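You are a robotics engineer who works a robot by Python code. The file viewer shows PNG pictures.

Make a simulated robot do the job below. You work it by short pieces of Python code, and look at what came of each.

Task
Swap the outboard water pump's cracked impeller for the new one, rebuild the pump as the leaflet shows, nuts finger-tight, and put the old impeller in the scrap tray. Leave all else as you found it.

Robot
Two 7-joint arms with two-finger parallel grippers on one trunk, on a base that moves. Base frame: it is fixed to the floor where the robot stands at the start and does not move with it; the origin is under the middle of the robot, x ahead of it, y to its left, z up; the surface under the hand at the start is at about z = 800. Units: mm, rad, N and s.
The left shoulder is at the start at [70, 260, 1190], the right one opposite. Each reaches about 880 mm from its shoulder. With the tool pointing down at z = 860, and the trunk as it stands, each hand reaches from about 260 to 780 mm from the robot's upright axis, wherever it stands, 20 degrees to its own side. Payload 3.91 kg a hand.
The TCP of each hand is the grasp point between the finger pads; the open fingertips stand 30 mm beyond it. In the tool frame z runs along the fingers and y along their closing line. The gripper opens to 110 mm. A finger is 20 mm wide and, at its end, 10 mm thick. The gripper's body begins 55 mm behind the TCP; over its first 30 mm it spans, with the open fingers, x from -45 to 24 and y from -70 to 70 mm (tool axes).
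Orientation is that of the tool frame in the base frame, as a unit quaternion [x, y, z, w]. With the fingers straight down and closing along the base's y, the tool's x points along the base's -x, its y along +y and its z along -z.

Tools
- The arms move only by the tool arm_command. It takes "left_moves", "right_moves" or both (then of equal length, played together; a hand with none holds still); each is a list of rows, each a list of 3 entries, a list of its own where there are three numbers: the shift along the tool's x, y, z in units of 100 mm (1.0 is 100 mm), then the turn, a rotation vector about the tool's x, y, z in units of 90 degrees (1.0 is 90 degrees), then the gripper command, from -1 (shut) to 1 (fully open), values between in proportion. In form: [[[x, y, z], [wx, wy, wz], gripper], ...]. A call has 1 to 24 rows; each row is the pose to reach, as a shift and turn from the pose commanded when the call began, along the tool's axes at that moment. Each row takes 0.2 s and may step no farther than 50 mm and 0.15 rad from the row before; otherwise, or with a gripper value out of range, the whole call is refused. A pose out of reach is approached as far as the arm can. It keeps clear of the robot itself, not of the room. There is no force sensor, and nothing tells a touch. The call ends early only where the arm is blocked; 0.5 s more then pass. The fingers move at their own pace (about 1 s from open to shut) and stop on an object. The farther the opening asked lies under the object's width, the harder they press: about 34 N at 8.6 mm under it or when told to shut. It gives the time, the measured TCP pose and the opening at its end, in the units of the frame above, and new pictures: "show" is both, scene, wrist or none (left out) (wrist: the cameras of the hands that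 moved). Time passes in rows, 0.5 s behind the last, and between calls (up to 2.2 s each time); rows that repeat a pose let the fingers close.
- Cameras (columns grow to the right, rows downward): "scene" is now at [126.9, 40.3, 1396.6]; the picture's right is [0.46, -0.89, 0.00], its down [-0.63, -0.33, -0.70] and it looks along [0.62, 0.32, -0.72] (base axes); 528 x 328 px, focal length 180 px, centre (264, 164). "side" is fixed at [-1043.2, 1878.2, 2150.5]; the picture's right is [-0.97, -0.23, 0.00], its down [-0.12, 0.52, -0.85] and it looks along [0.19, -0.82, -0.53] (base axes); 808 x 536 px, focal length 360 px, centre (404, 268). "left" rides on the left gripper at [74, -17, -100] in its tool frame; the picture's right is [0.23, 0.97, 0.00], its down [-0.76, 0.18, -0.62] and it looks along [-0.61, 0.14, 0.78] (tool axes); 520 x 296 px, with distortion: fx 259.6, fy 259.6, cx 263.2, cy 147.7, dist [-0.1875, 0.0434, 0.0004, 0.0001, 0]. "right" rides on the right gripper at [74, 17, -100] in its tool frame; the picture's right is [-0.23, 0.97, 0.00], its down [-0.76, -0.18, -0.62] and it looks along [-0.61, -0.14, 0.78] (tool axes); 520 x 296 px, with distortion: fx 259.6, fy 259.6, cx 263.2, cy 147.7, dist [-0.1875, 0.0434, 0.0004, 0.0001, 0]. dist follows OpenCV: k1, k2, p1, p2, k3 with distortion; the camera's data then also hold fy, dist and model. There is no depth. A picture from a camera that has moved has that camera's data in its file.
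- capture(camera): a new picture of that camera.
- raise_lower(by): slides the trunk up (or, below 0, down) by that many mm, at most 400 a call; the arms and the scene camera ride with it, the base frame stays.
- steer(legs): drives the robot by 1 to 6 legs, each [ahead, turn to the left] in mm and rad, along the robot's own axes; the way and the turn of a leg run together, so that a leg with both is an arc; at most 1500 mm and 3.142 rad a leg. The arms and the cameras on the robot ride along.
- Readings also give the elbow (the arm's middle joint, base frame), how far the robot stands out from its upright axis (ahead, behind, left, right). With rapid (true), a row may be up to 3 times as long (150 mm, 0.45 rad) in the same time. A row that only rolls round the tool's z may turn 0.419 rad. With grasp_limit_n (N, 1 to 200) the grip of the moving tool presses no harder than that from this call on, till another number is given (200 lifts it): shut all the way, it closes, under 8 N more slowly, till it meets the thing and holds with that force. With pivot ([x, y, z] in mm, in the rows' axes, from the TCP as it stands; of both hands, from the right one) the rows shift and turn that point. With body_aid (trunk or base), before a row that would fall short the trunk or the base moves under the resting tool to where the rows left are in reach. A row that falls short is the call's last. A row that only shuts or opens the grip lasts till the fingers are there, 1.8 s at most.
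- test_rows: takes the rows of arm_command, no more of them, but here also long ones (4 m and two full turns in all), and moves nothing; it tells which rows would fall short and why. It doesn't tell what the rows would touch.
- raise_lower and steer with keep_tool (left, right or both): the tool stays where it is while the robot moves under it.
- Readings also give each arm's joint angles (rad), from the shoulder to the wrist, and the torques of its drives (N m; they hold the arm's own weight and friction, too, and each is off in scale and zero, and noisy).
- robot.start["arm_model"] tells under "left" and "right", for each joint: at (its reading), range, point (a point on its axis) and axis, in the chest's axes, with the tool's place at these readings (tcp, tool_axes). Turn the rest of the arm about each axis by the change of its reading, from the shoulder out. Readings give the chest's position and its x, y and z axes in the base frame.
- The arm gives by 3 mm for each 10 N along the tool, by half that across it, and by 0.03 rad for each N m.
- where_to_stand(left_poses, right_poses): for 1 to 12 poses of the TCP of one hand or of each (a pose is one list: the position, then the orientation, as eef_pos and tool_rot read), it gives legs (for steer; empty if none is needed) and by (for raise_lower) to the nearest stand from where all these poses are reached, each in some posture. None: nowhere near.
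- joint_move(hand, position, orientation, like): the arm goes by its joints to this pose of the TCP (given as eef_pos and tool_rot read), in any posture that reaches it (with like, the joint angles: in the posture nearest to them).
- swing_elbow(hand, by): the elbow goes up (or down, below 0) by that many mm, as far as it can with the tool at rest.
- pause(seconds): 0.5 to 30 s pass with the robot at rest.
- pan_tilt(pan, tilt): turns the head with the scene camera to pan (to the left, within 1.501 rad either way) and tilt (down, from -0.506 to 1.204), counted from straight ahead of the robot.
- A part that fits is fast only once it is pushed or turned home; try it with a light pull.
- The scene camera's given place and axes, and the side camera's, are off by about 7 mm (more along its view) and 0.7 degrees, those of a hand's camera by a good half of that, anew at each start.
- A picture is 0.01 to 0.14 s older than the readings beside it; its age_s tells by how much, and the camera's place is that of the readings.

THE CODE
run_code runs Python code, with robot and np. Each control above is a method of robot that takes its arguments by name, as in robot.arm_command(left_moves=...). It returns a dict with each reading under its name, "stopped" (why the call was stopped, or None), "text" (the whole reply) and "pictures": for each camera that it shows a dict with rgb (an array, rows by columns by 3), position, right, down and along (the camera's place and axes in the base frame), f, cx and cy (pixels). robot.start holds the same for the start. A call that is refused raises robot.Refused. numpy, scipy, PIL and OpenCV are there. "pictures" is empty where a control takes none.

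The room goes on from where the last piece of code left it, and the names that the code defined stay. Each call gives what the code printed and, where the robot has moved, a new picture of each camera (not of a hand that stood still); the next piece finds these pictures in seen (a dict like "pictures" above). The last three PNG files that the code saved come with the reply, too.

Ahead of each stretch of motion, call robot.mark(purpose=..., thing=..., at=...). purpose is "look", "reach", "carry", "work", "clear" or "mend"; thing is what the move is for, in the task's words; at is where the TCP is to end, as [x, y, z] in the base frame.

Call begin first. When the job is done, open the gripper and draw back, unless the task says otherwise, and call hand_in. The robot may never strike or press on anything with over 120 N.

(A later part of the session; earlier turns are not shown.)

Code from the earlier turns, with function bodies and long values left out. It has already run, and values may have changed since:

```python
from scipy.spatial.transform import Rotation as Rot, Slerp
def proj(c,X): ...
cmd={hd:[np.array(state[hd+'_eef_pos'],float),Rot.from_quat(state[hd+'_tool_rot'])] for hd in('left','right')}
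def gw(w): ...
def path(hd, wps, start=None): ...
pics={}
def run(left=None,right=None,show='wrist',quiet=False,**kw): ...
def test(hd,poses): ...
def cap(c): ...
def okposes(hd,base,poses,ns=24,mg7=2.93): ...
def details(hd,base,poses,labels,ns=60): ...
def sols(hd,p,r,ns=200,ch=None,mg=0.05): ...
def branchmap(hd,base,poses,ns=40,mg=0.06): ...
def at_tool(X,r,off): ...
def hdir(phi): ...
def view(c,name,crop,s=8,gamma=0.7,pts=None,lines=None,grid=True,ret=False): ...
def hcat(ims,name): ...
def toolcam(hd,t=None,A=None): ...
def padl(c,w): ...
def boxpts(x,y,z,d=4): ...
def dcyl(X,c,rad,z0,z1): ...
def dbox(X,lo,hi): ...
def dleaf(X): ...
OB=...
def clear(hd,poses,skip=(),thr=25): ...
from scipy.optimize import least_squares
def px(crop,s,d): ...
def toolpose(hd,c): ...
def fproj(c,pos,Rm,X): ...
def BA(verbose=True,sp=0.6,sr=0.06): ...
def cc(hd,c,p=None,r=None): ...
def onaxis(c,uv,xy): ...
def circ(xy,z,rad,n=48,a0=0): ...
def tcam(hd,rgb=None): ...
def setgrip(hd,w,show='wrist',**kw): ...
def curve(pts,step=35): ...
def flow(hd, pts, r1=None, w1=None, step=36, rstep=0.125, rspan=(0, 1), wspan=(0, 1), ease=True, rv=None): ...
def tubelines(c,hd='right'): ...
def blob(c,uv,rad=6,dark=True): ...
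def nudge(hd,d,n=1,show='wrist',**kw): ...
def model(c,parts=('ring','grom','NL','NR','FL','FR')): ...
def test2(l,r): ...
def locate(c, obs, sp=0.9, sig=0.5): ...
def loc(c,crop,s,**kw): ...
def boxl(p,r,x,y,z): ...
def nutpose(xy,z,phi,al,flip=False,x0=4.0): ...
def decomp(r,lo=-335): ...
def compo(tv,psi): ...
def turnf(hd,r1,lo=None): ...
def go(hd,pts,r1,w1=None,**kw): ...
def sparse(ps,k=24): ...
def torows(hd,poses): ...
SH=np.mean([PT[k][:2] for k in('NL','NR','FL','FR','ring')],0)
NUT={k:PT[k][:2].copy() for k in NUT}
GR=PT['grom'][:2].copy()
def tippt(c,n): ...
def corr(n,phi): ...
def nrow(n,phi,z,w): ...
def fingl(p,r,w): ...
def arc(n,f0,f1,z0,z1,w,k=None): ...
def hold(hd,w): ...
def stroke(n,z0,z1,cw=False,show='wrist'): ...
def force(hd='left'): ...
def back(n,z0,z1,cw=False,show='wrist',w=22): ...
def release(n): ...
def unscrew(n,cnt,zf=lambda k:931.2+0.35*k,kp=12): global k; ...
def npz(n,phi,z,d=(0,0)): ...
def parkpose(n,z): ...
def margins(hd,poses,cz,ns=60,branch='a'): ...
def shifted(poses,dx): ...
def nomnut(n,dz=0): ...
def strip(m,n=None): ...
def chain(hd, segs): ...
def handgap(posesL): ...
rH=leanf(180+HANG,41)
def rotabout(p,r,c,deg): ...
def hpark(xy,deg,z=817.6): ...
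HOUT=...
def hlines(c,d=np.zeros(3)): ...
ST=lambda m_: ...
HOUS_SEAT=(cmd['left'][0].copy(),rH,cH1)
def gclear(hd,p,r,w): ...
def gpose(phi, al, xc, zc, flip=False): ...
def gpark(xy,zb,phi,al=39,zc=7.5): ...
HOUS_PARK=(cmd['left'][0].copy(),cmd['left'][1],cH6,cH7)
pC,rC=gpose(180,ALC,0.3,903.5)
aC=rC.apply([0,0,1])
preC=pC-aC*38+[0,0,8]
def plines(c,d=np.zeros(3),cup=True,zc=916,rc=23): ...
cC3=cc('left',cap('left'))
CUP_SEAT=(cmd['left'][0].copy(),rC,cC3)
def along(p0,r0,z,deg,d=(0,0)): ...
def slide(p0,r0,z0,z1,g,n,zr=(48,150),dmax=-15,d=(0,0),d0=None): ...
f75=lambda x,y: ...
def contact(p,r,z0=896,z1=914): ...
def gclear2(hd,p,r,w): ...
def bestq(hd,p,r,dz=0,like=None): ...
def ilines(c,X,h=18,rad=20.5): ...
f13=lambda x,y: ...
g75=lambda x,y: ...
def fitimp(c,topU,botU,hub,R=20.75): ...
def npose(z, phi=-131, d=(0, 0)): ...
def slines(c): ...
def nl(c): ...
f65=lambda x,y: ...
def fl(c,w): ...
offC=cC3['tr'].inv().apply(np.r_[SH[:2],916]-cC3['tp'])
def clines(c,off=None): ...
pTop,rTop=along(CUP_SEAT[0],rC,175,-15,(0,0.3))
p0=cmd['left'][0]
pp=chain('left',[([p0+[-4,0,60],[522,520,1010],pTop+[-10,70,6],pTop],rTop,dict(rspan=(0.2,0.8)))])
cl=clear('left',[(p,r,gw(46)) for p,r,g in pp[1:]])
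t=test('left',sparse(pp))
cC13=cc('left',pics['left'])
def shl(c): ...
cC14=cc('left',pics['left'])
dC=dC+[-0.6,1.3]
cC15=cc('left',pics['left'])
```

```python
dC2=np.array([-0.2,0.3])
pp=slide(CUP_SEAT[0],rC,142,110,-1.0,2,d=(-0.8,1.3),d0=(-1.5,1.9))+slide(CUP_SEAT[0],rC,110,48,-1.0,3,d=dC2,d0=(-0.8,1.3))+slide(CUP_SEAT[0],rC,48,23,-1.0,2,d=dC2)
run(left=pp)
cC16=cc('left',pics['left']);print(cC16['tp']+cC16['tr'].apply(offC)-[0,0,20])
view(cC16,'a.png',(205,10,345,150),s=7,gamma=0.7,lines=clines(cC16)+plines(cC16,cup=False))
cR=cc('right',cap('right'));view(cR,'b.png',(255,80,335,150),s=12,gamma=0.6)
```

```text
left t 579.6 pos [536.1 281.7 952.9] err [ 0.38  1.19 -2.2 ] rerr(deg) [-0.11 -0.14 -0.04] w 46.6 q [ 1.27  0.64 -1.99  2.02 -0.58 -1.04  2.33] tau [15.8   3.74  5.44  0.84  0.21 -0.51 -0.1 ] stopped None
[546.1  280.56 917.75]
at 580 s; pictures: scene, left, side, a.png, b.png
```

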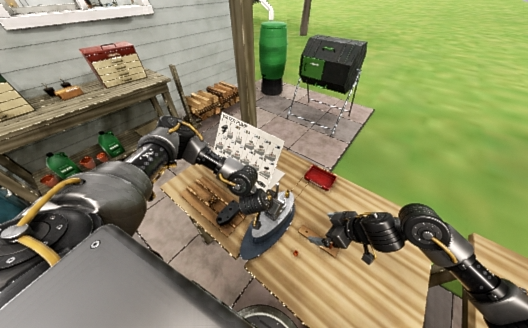

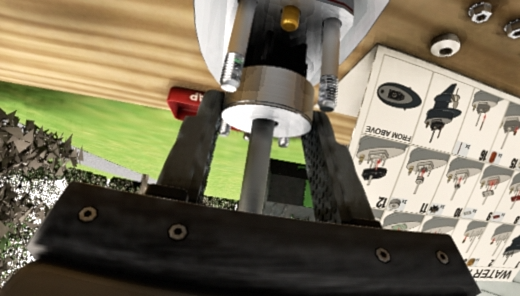

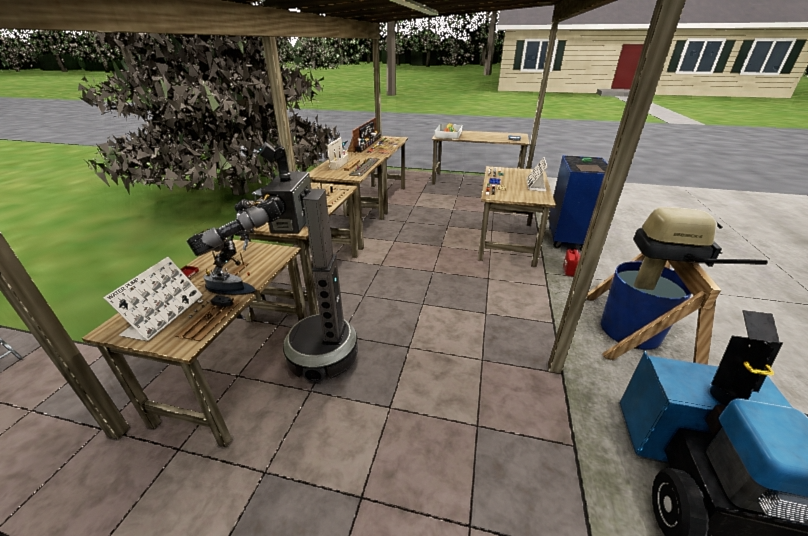

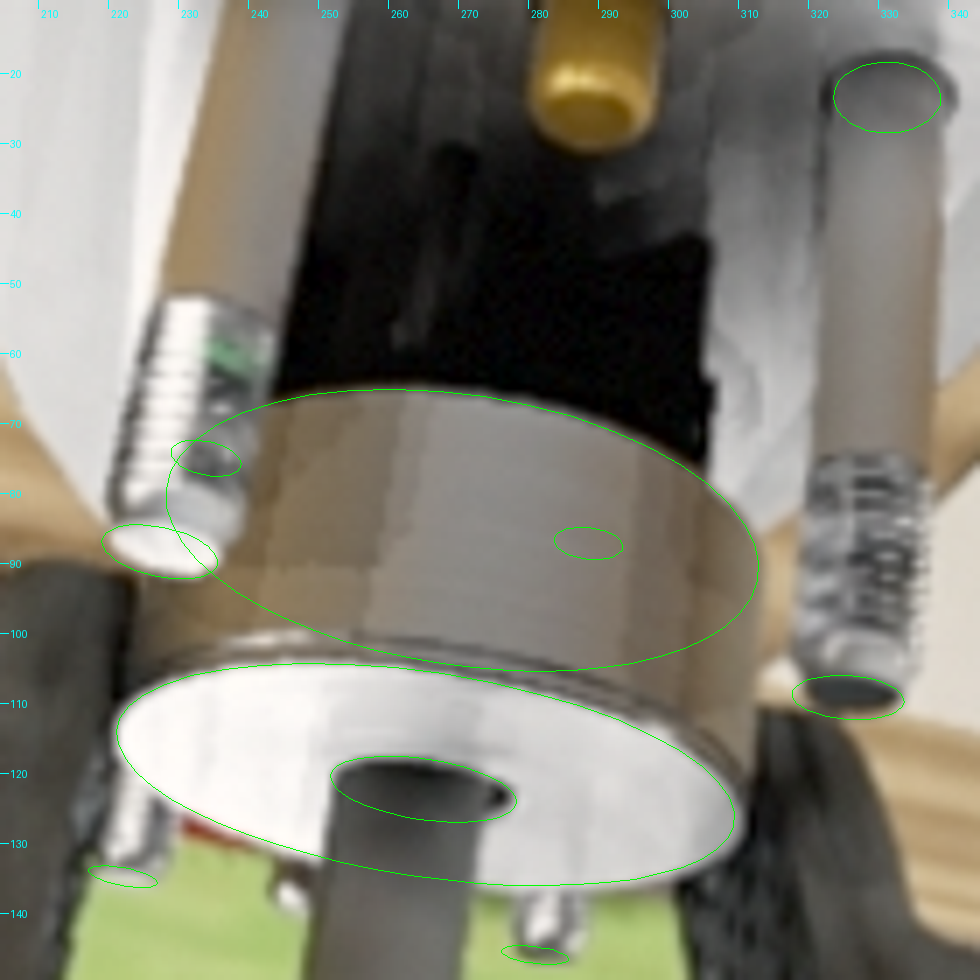

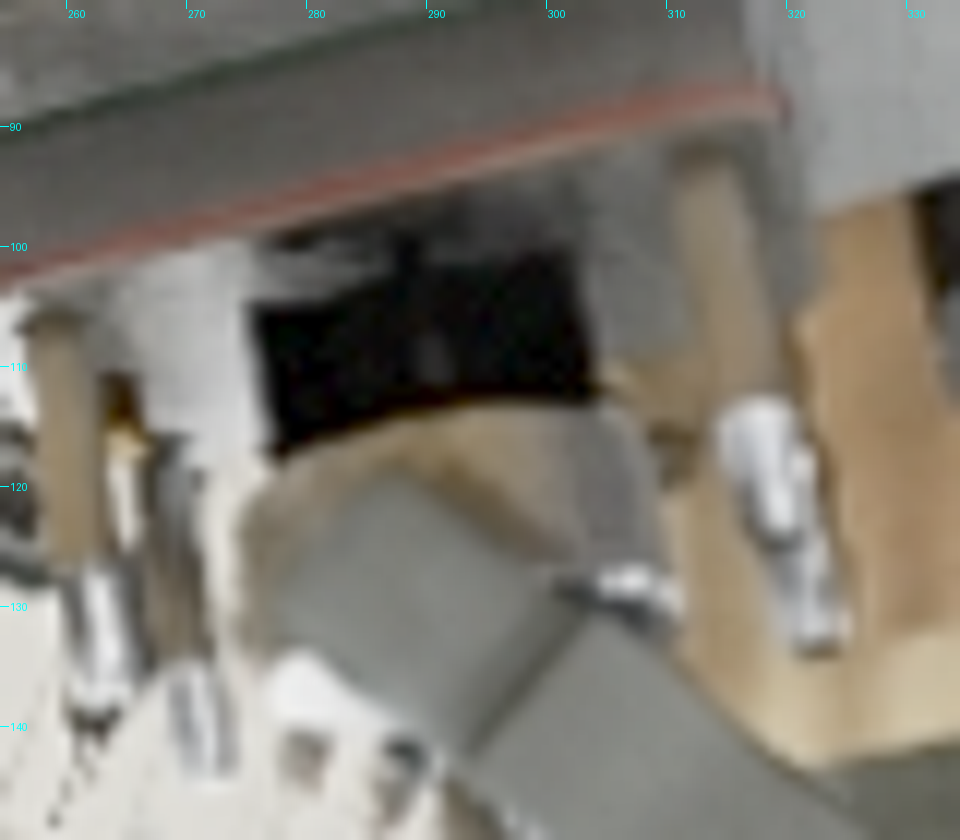

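```python
dC2=np.array([-0.2,-1.9])
robot.mark(purpose='work',thing='pump cup (liner)',at=[float(v) for v in CUP_SEAT[0]])
run(left=slide(CUP_SEAT[0],rC,23,22,-1.0,2,d=dC2)+slide(CUP_SEAT[0],rC,22,13,-1.0,4,d=dC2))
cC17=cc('left',pics['left']);print(cC17['tp']+cC17['tr'].apply(offC)-[0,0,20])
view(cC17,'a.png',(205,10,345,150),s=7,gamma=0.7,lines=clines(cC17)+plines(cC17,cup=False))
```

```text
left t 581.0 pos [536.4 277.7 943. ] err [ 0.68 -0.61 -2.1 ] rerr(deg) [ 0.07 -0.14  0.15] w 46.6 q [ 1.25  0.63 -2.    2.   -0.55 -1.05  2.31] tau [15.73 -0.09  6.48  3.07  1.14  0.3  -0.09] stopped None
[546.64 277.58 907.07]
at 581 s; pictures: scene, left, side, a.png
```

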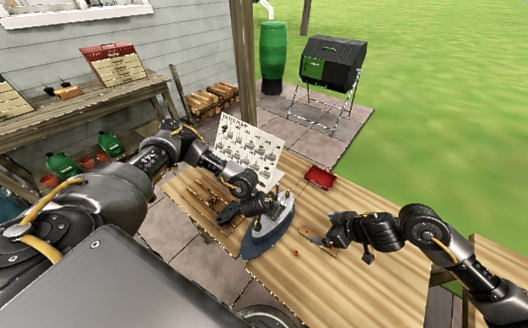

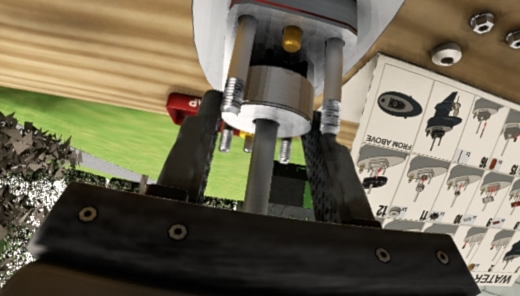

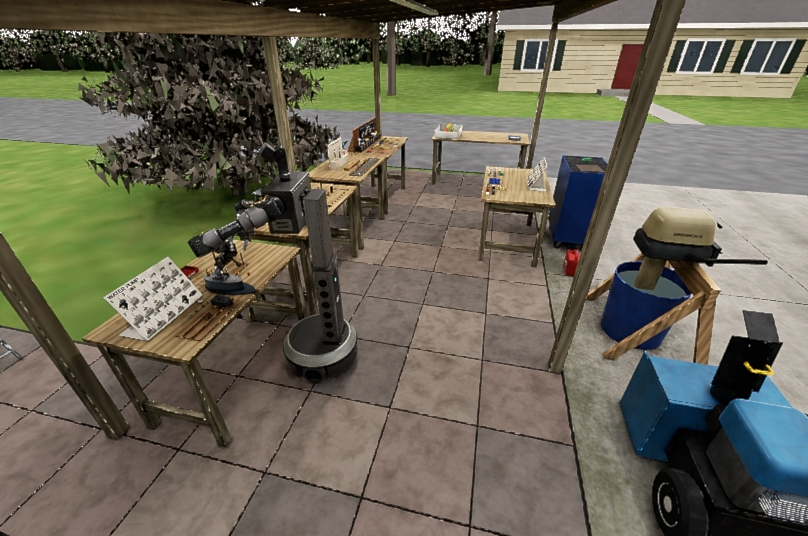

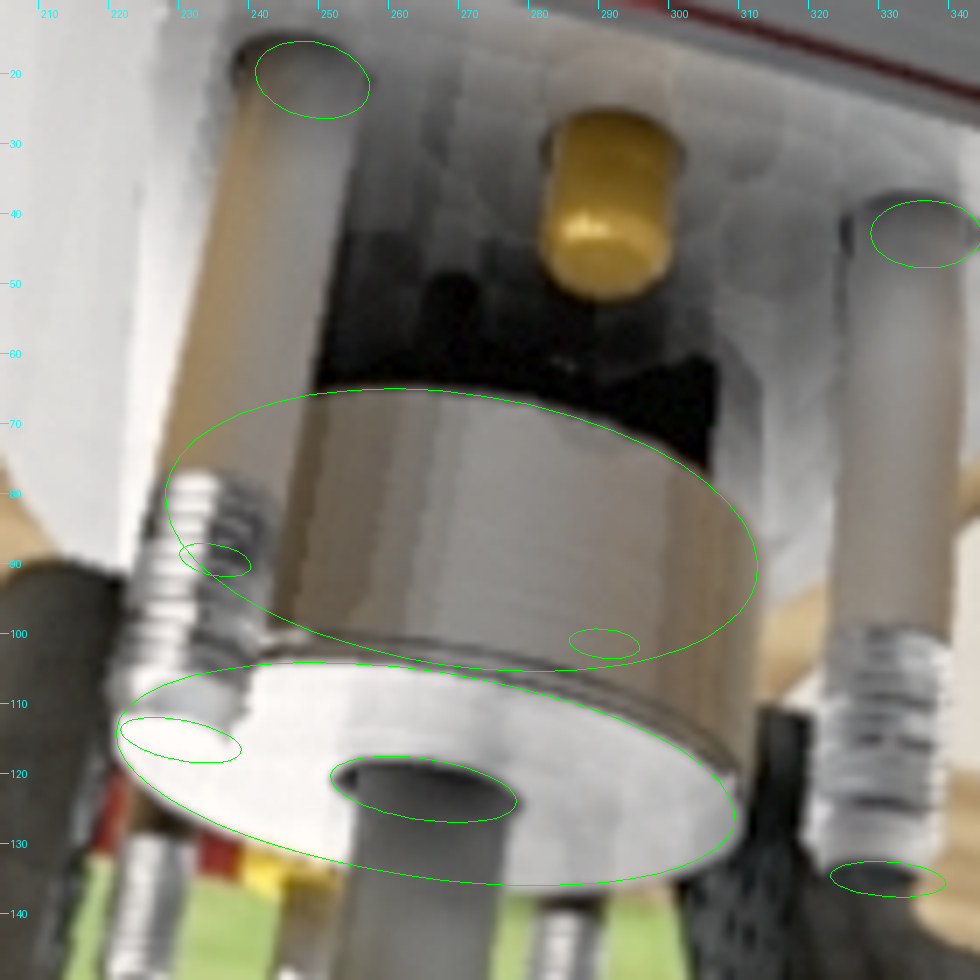

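```python
dC2=np.array([-0.5,-1.4])
run(left=slide(CUP_SEAT[0],rC,13,3,-1.0,2,d=dC2)+slide(CUP_SEAT[0],rC,3,-1.5,-1.0,2,d=dC2))
cC18=cc('left',pics['left']);print(cC18['tp']+cC18['tr'].apply(offC)-[0,0,20])
hcat([view(c,'',(205,25,345,170),s=4,gamma=0.7,ret=True,lines=plines(c)) for c in(cC3,cC18)],'a.png')
```

```text
left t 582.1 pos [535.5 278.7 931.4] err [ 0.08 -0.11  0.8 ] rerr(deg) [ 0.18 -0.29  0.18] w 46.6 q [ 1.22  0.62 -2.02  1.97 -0.45 -1.04  2.23] tau [11.85 -0.17  4.61  3.01  0.48  1.14 -0.1 ] stopped None
[546.74 277.5  895.42]
at 582 s; pictures: scene, left, side, a.png
```

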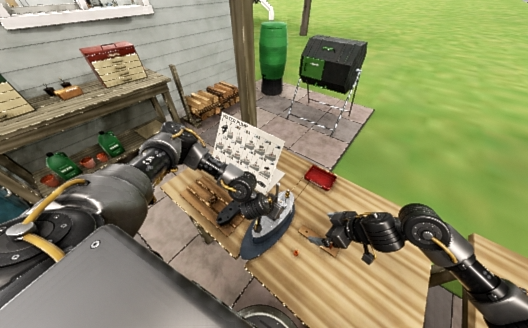

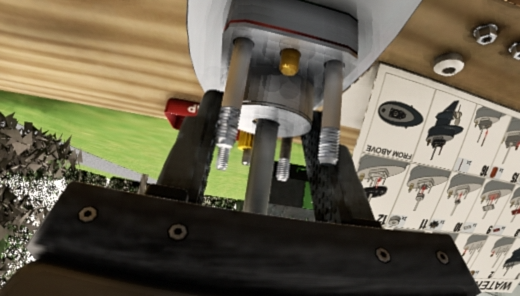

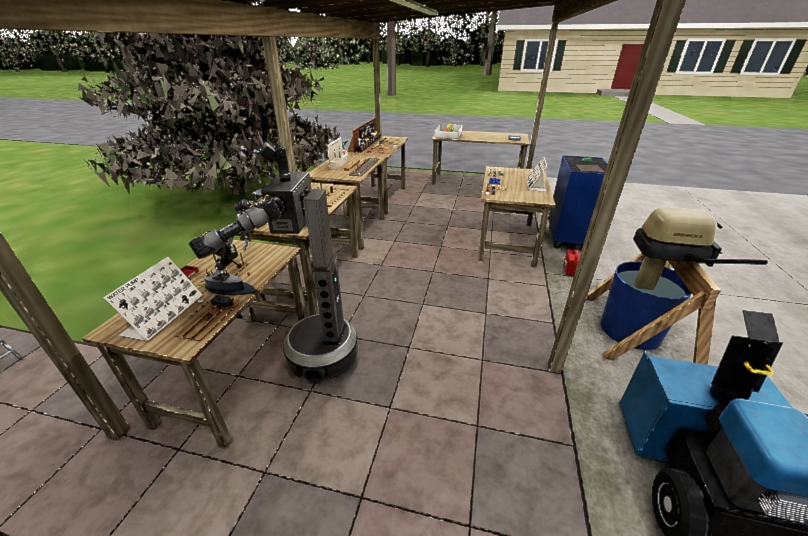

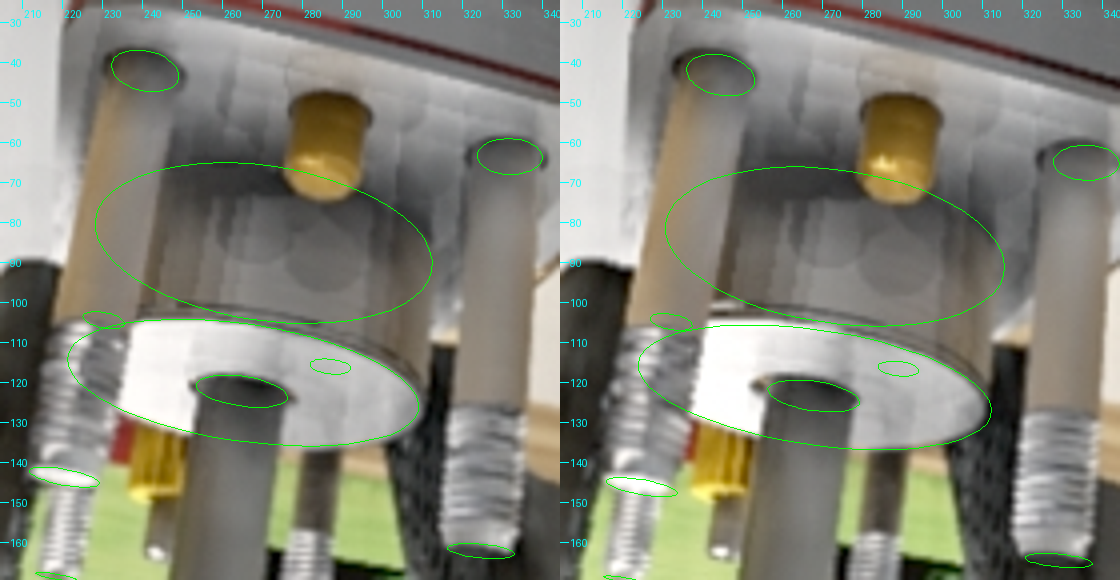

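```python
tg=CUP_SEAT[0]+[-0.6,-0.2,1.8]
run(left=[(tg,rC,-1.0),(tg,rC,-1.0)])
cC19=cc('left',pics['left'])
robot.mark(purpose='clear',thing='pump cup (liner)',at=[float(v) for v in preC])
setgrip('left',54);cC20=cc('left',cap('left'))
hcat([view(c,'',(230,95,320,150),s=4.2,gamma=0.9,ret=True) for c in(cC3,cC19,cC20)],'a.png')
```

```text
left t 582.6 pos [535.5 278.7 931.5] err [ 0.18 -1.31 -2.4 ] rerr(deg) [ 0.11 -0.14  0.04] w 46.6 q [ 1.22  0.63 -2.01  1.97 -0.47 -1.05  2.24] tau [16.24 -0.13  6.96  3.37  0.94  0.29 -0.01] stopped None
left t 583.2 pos [535.6 276.2 932.6] err [ 0.28 -3.81 -1.3 ] rerr(deg) [0.11 0.07 0.04] w 53.7 q [ 1.22  0.62 -2.01  1.98 -0.48 -1.05  2.24] tau [16.82  1.65  6.81  2.17  0.98 -0.08 -0.03] stopped None
at 583 s; pictures: scene, left, side, a.png
```

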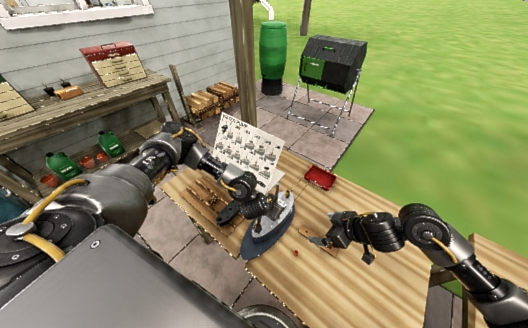

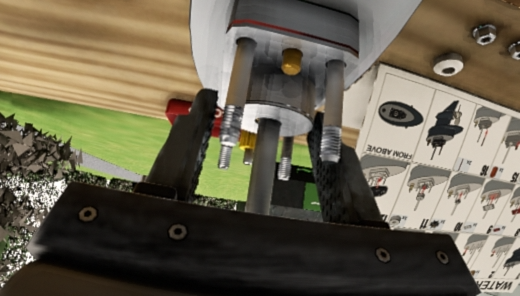

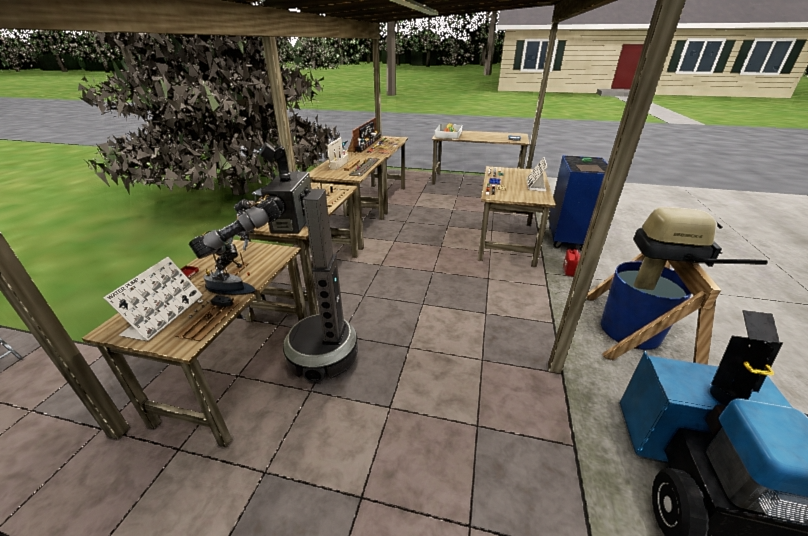

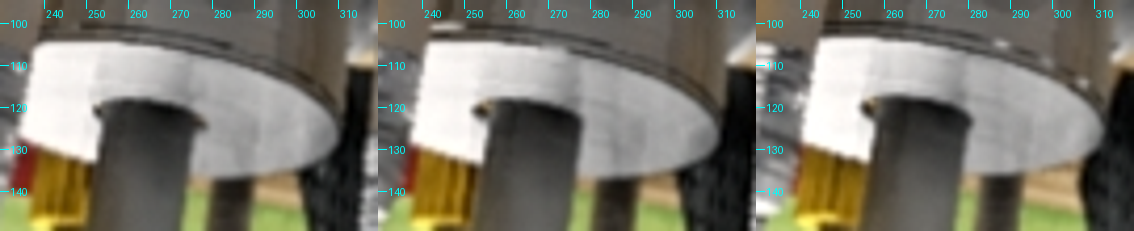

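```python
OB.pop('imp',None);OB['cup']=lambda X:dcyl(X,SH,23.2,896,916)
p0=cmd['left'][0];w1=p0-aC*14+[0,1.5,3];w2=p0-aC*38+[0,1.5,9]
pp=path('left',[dict(p=w1,n=1),dict(p=w2,n=1)])
sv=cmd['left'];cmd['left']=[w2,rC]
preH=HOUS_PARK[0]+[0,0.5,32]
pp+=chain('left',[([[470,290,1000],[420,410,985],preH+[0,0,25],preH],rH,dict(w=68,rspan=(0.12,0.85),wspan=(0.3,0.8)))])
cmd['left']=sv
cl=clear('left',pp);t=test('left',sparse(pp));print(len(pp),t,cl)
assert 'every row' in t and min(v[0] for v in cl.values())>3
robot.mark(purpose='reach',thing='pump housing',at=[float(v) for v in HOUS_PARK[0]])
run(left=pp)
cH8=cc('left',pics['left'])
HP0=HOUS_PARK[2]['tp']-HOUS_SEAT[2]['tp'];print(HP0)
def hl2(c,d):
    l=[np.c_[HOUT,np.full(len(HOUT),926.1)],circ(GR,926.1,8.8),circ(SH,926.1,7.5)]+[circ(NUT[m_],926.1,4.6) for m_ in NUT]
    return [proj(c,x+d) for x in l]
view(cH8,'a.png',(170,0,370,230),s=4.5,gamma=0.6,lines=hl2(cH8,HP0))
cR=cc('right',cap('right'));view(cR,'b.png',(255,80,335,150),s=12,gamma=0.7)
```

```text
28 every row is in reach {('fing', 'shaft'): (18.5, 0), ('fing', 'hous'): (22.2, 0), ('fing', 'sNL'): (8.8, 0), ('fing', 'sNR'): (6.1, 0), ('fing', 'sFR'): (24.9, 0), ('fing', 'cup'): (3.5, 0), ('body', 'shaft'): (12.4, 0), ('fing', 'housP'): (4.0, 27)}
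left t 590.1 pos [410.3 452.6 881.7] err [-0.6  -1.33  1.09] rerr(deg) [-0.03  0.04  0.1 ] w 67.5 q [ 0.69  1.18 -1.82  1.97  0.32 -0.66 -1.84] tau [ 8.45 10.87  5.25  3.15  1.39  0.47 -0.06] stopped None
[-109.34  173.42  -77.21]
at 590 s; pictures: scene, left, side, a.png, b.png
```

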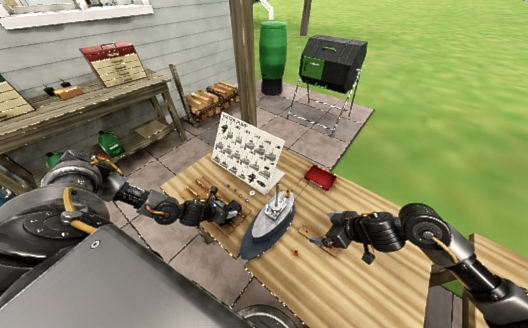

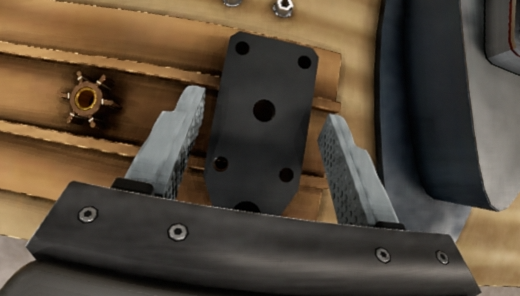

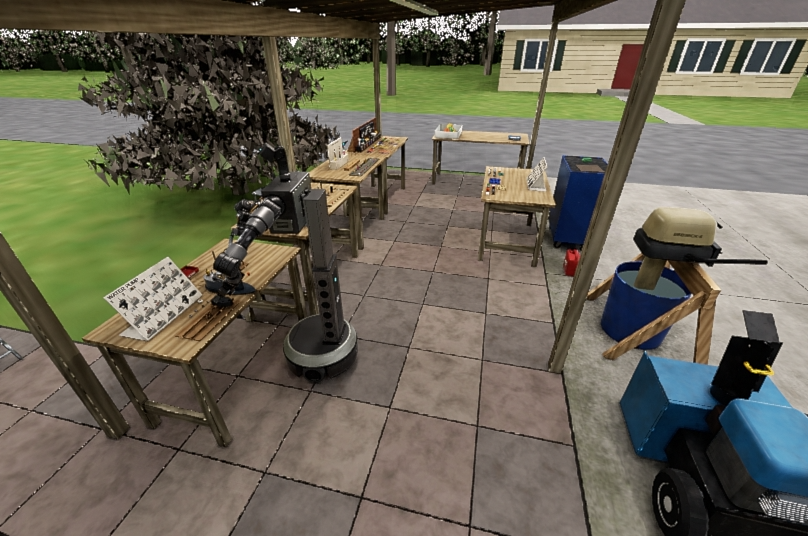

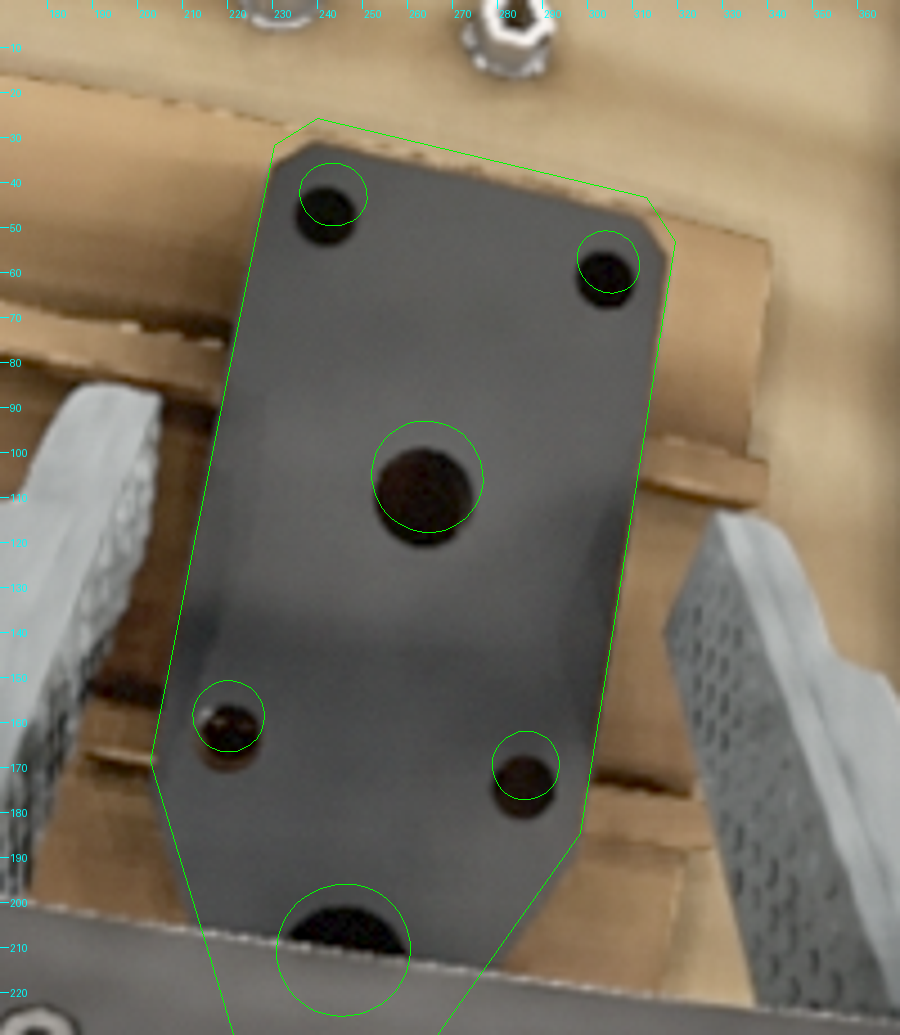

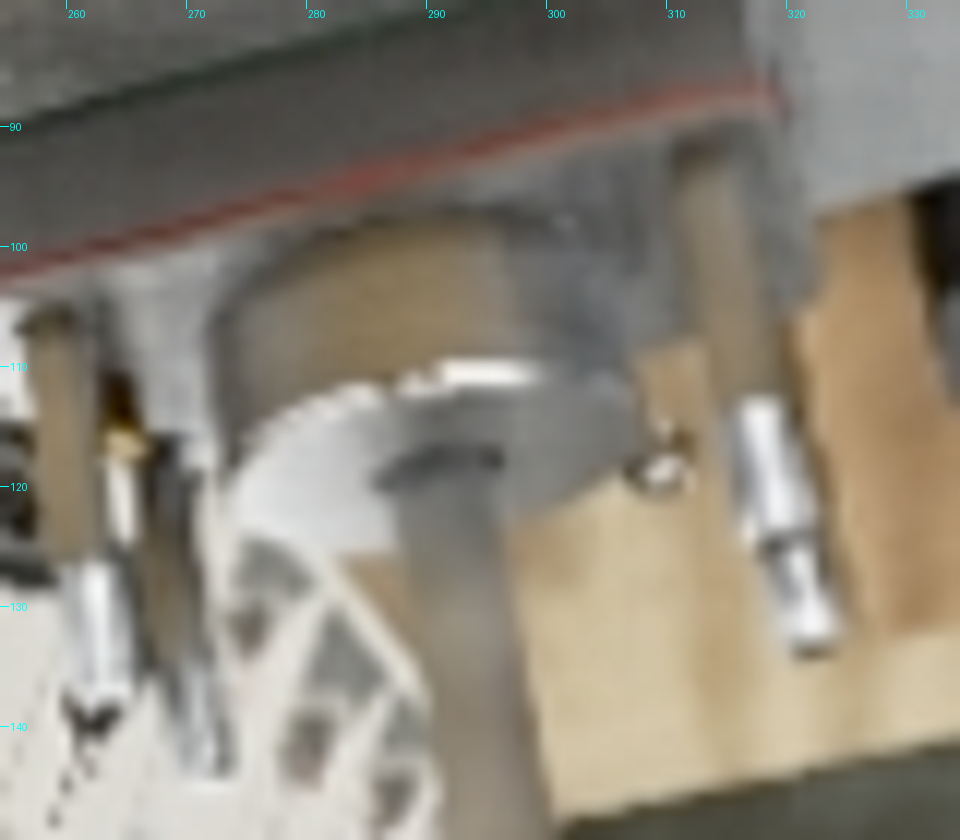

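```python
f4=lambda x,y:(130+x/4-0.5,y/4-0.5)
HG=dict(FL=f4(463,99),FR=f4(765,172),SH=f4(571,404),NL=f4(358,662),NR=f4(681,723))   # holes in the picture while gripped
HW=dict(FL=NUT['FL'][:2],FR=NUT['FR'][:2],SH=SH[:2],NL=NUT['NL'][:2],NR=NUT['NR'][:2])
def fithous(c,U,x0):
    def f(x):
        Z=Rot.from_euler('z',x[3],degrees=True)
        return np.concatenate([proj(c,Z.apply(np.r_[np.array(HW[k])-SH[:2],0])+x[:3])-np.array(u) for k,u in U.items()])
    s=least_squares(f,np.r_[x0,0]);return s.x,s.fun.round(1)
xs,res=fithous(HOUS_SEAT[2],HG,np.r_[SH[:2],926]);print('seat',xs,res)
offHs=HOUS_SEAT[2]['tr'].inv().apply(xs[:3]-HOUS_SEAT[2]['tp']);print(offHs)
f45=lambda x,y:(170+x/4.5-0.5,y/4.5-0.5)
xp,res=fithous(cH8,dict(FL=f45(325,216),FR=f45(605,280),SH=f45(423,497),NL=f45(229,737),NR=f45(524,787)),[436,452,848]);print('park',xp,res)
want=xp[:3]-rH.apply(offHs);print(want,HOUS_PARK[2]['tp'],HOUS_PARK[3]['tp'])
```

```text
seat [544.88 278.79 925.06   0.31] [ 1.  -0.2 -0.5  0.3  0.3 -0.4 -0.8  1.5  0.  -1.2]
[16.29  0.   17.67]
park [433.83 452.39 848.35   0.48] [ 0.5 -0.2 -0.4 -0.   0.2  0.1 -0.3  0.5  0.  -0.4]
[409.95 452.54 851.  ] [411.65 452.32 850.46] [411.05 450.99 848.66]
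at 590 s; pictures: none, as the robot has not moved
```

```python
tg=want+[0.3,1.3,-1.0]
run(left=path('left',[dict(p=tg+[0,0,10],n=1),dict(p=tg,n=2,w=66)]))
cH9=cc('left',pics['left']);print(cH9['tp']-want)
view(cH9,'a.png',(130,0,390,230),s=4,gamma=0.6,pts=list(HG.values()))
```

```text
left t 591.3 pos [411.3 451.6 849.5] err [ 1.05 -2.24 -0.5 ] rerr(deg) [-0.17  0.04  0.16] w 65.8 q [ 0.64  1.12 -1.82  1.87  0.37 -0.62 -1.85] tau [ 8.36 11.28  4.85  3.56  1.4   0.42 -0.08] stopped None
[ 0.52 -1.38 -1.07]
at 591 s; pictures: scene, left, side, a.png
```

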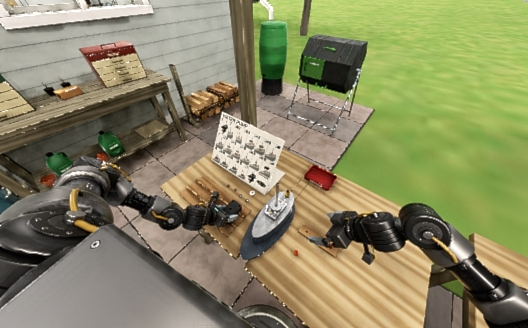

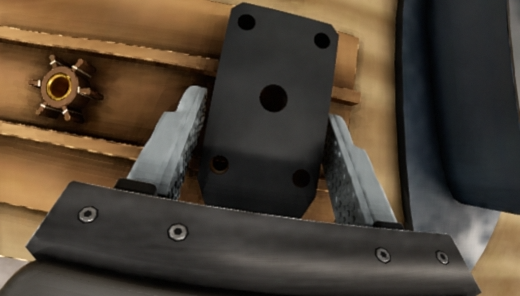

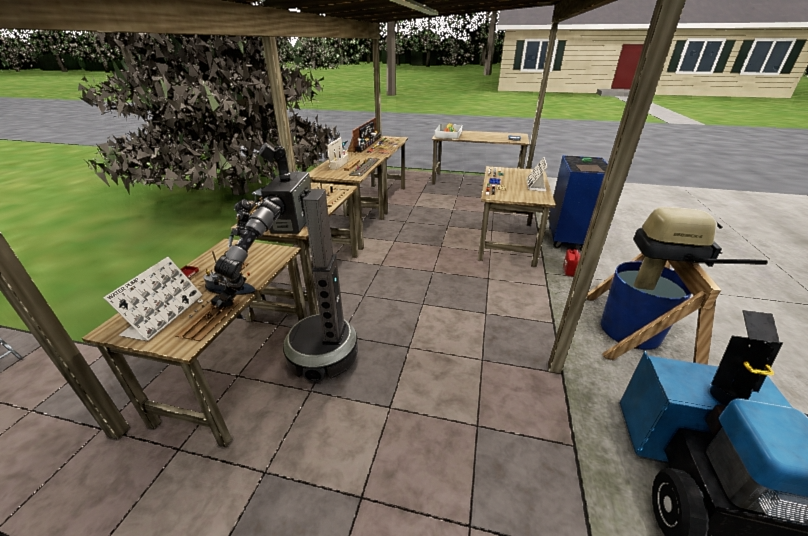

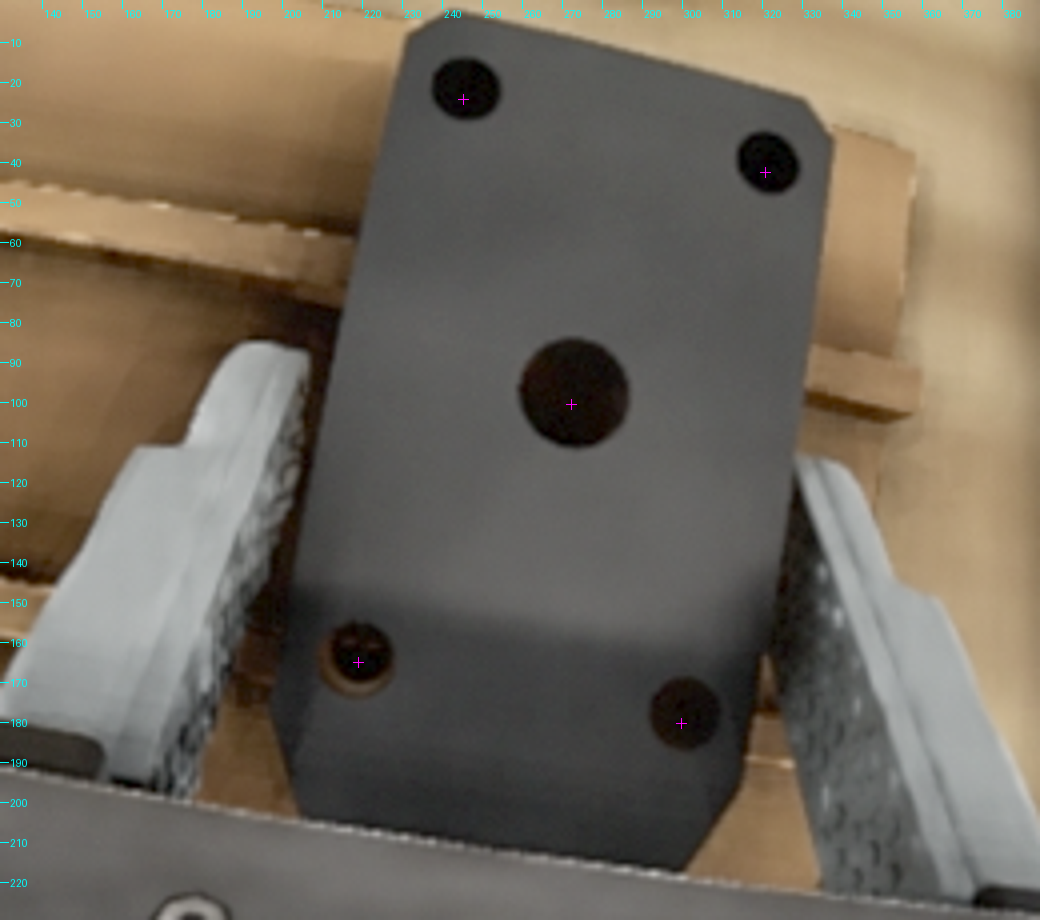

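```python
tg=cmd['left'][0]+[1.0,0.1,0.5]
run(left=[(tg,rH,gw(66)),(tg,rH,-1.0)],grasp_limit_n=200)
cH10=cc('left',cap('left'))
view(cH10,'a.png',(130,0,390,230),s=4,gamma=0.6,pts=list(HG.values()))
```

```text
left t 592.5 pos [410.9 453.5 849.9] err [-0.35 -0.44 -0.6 ] rerr(deg) [-0.17  0.04  0.16] w 57.9 q [ 0.65  1.12 -1.82  1.87  0.36 -0.61 -1.84] tau [ 8.29 10.94  4.85  3.12  1.15  0.59  0.05] stopped None
at 593 s; pictures: scene, left, side, a.png
```

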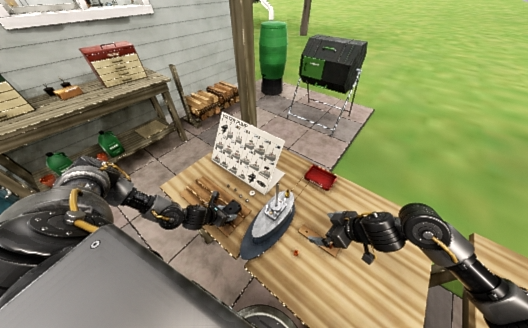

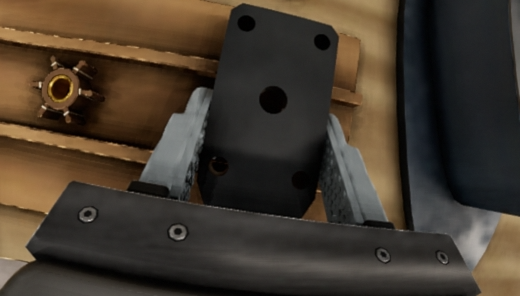

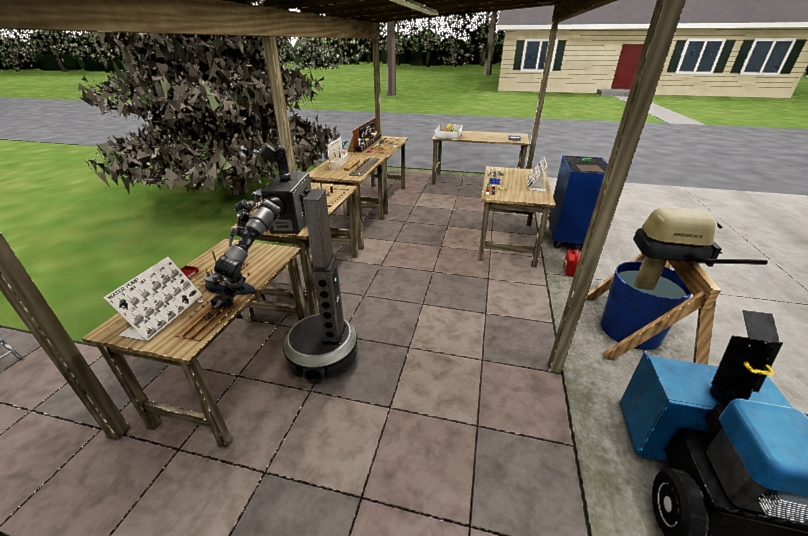

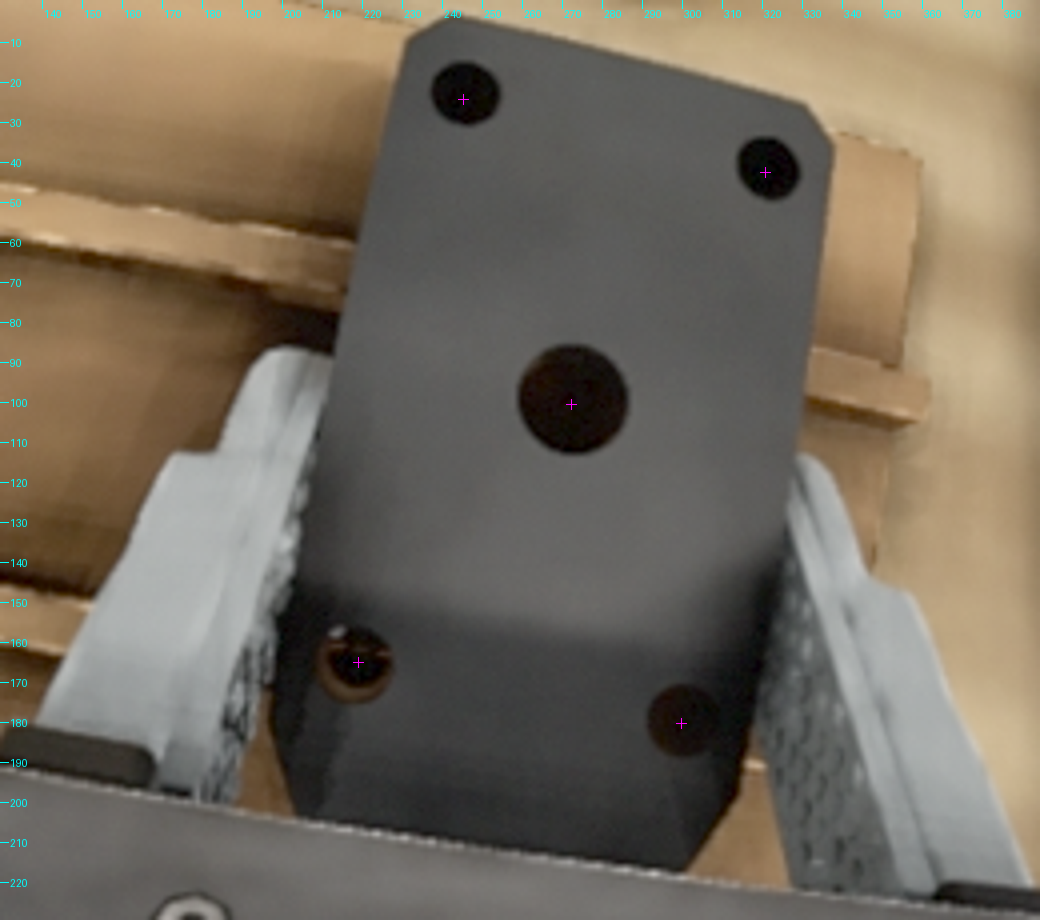

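```python
HG2=dict(FL=f4(466,93),FR=f4(768,168),SH=f4(573,399),NL=f4(355,663),NR=f4(683,720))
xg,res=fithous(cH10,HG2,[436,452,848]);print(xg,res)
offH2=cH10['tr'].inv().apply(xg[:3]-cH10['tp']);print(offH2,offHs)
def hpose(z,d=(0,0),yaw=0):   # z: height above the seat
    r=Rot.from_euler('z',yaw,degrees=True)*rH
    return at_tool(np.r_[SH[0]+d[0],SH[1]+d[1],926.1+z],r,offH2),r
print(hpose(0)[0],HOUS_SEAT[2]['tp'])
OB.pop('housP',None)
pTopH=hpose(176,(-0.3,1.2))[0];p0=cmd['left'][0]
pp=flow('left',[p0+[0,0,90],pTopH+[-15,80,4],pTopH])
cl=clear('left',[(p,r,gw(58)) for p,r,g in pp[1:]]);t=test('left',sparse(pp));print(len(pp),t,cl)
# the housing's own clearance to the unit and the shaft on the way
HB=np.vstack([np.c_[HOUT,np.full(len(HOUT),z)] for z in(896,926)])-hpose(0)[0]
print([ (k,round(min(OB[k](HB+p).min() for p,r,g in pp[:-3]),1)) for k in('unit','shaft','sNL','sFL','leaf')])
assert 'every row' in t and min([v[0] for v in cl.values()]+[99])>8
robot.mark(purpose='carry',thing='pump housing',at=[float(v) for v in hpose(0)[0]])
run(left=pp)
cH11=cc('left',pics['left']);print(cH11['tp']+cH11['tr'].apply(offH2))
view(cH11,'a.png',(200,0,345,200),s=5,gamma=0.6,lines=[proj(cH11,circ(SH,1064,4.3)),proj(cH11,circ(SH,1062,6))])
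```

```text
[434.84 453.11 847.89   0.08] [ 0.6 -0.3 -0.4  0.1  0.2 -0.1 -0.2  0.8 -0.1 -0.6]
[17.15 -0.05 16.97] [16.29  0.   17.67]
[521.9  279.1  927.65] [520.99 278.89 927.67]
12 every row is in reach {('fing', 'shaft'): (17.8, 9)}
[('unit', np.float64(84.3)), ('shaft', np.float64(47.9)), ('sNL', np.float64(91.7)), ('sFL', np.float64(107.6)), ('leaf', np.float64(142.0))]
left t 595.4 pos [ 521.8  280.8 1102.8] err [ 0.2   0.5  -0.85] rerr(deg) [-0.28  0.04  0.12] w 57.9 q [ 1.72  0.52 -2.03  2.37 -1.25 -0.89  0.07] tau [17.87 -0.78  6.94  0.04  0.07 -0.74 -0.11] stopped None
[ 545.93  280.64 1100.69]
at 595 s; pictures: scene, left, side, a.png
```

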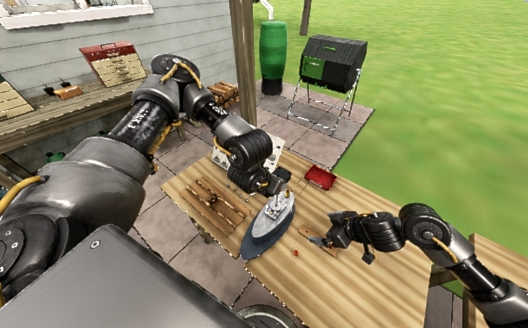

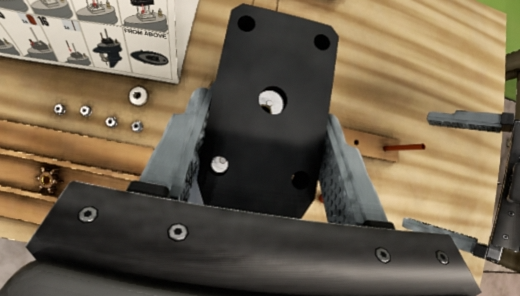

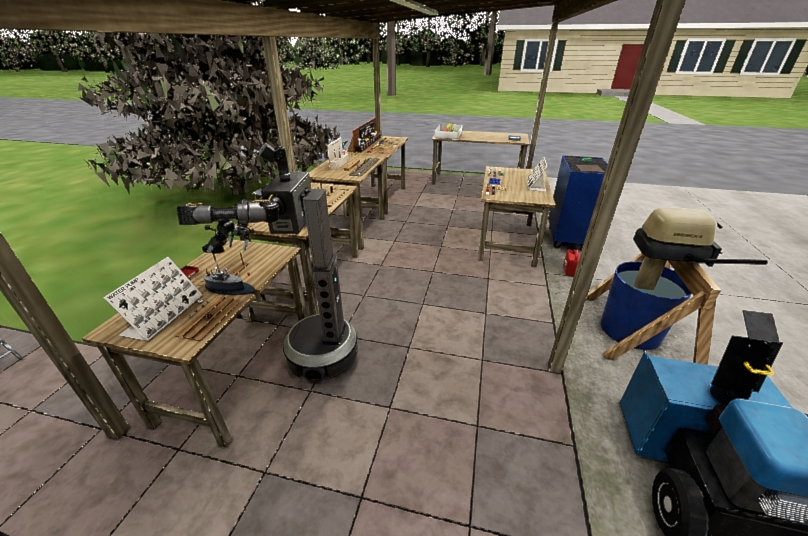

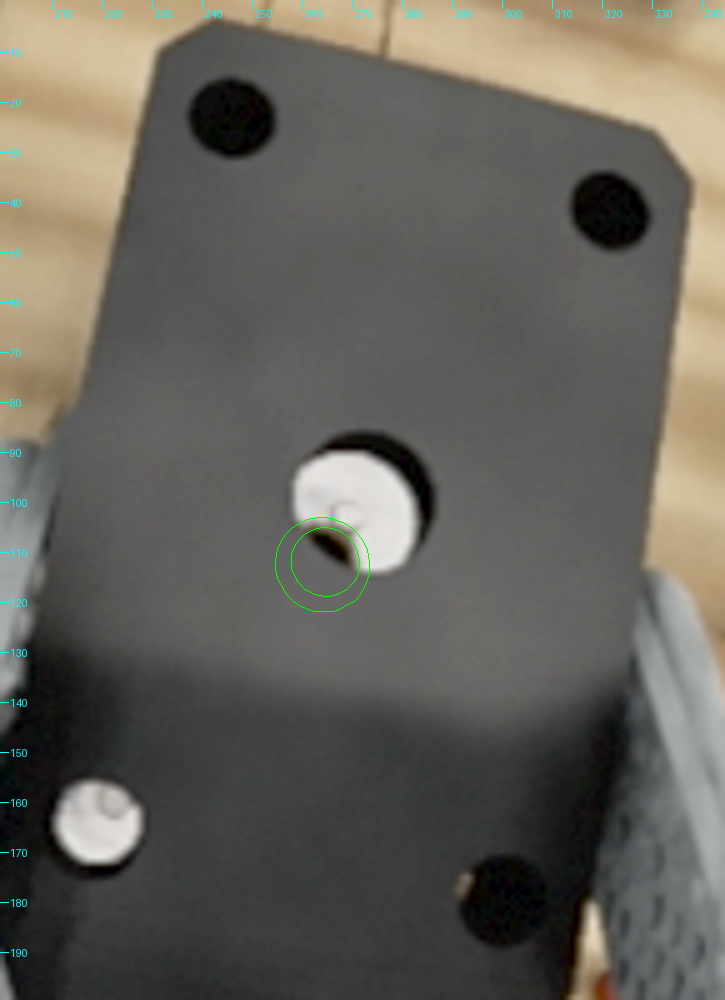

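```python
dH=np.array([-0.2,0.2])
run(left=path('left',[dict(p=hpose(153,dH)[0],n=3)]))
cH12=cc('left',pics['left']);print(cH12['tp']+cH12['tr'].apply(offH2))
view(cH12,'a.png',(240,70,305,135),s=14,gamma=0.45,lines=[proj(cH12,circ(SH,1064,4.3)),proj(cH12,circ(SH,1062,6))])
```

```text
left t 596.4 pos [ 520.8  279.6 1078.7] err [-0.9   0.3  -1.95] rerr(deg) [-0.28  0.14  0.12] w 57.9 q [ 1.65  0.52 -2.03  2.34 -1.21 -0.95  0.01] tau [17.98 -0.55  7.51  0.66  0.25 -0.72 -0.14] stopped None
[ 544.47  278.91 1077.76]
at 596 s; pictures: scene, left, side, a.png
```

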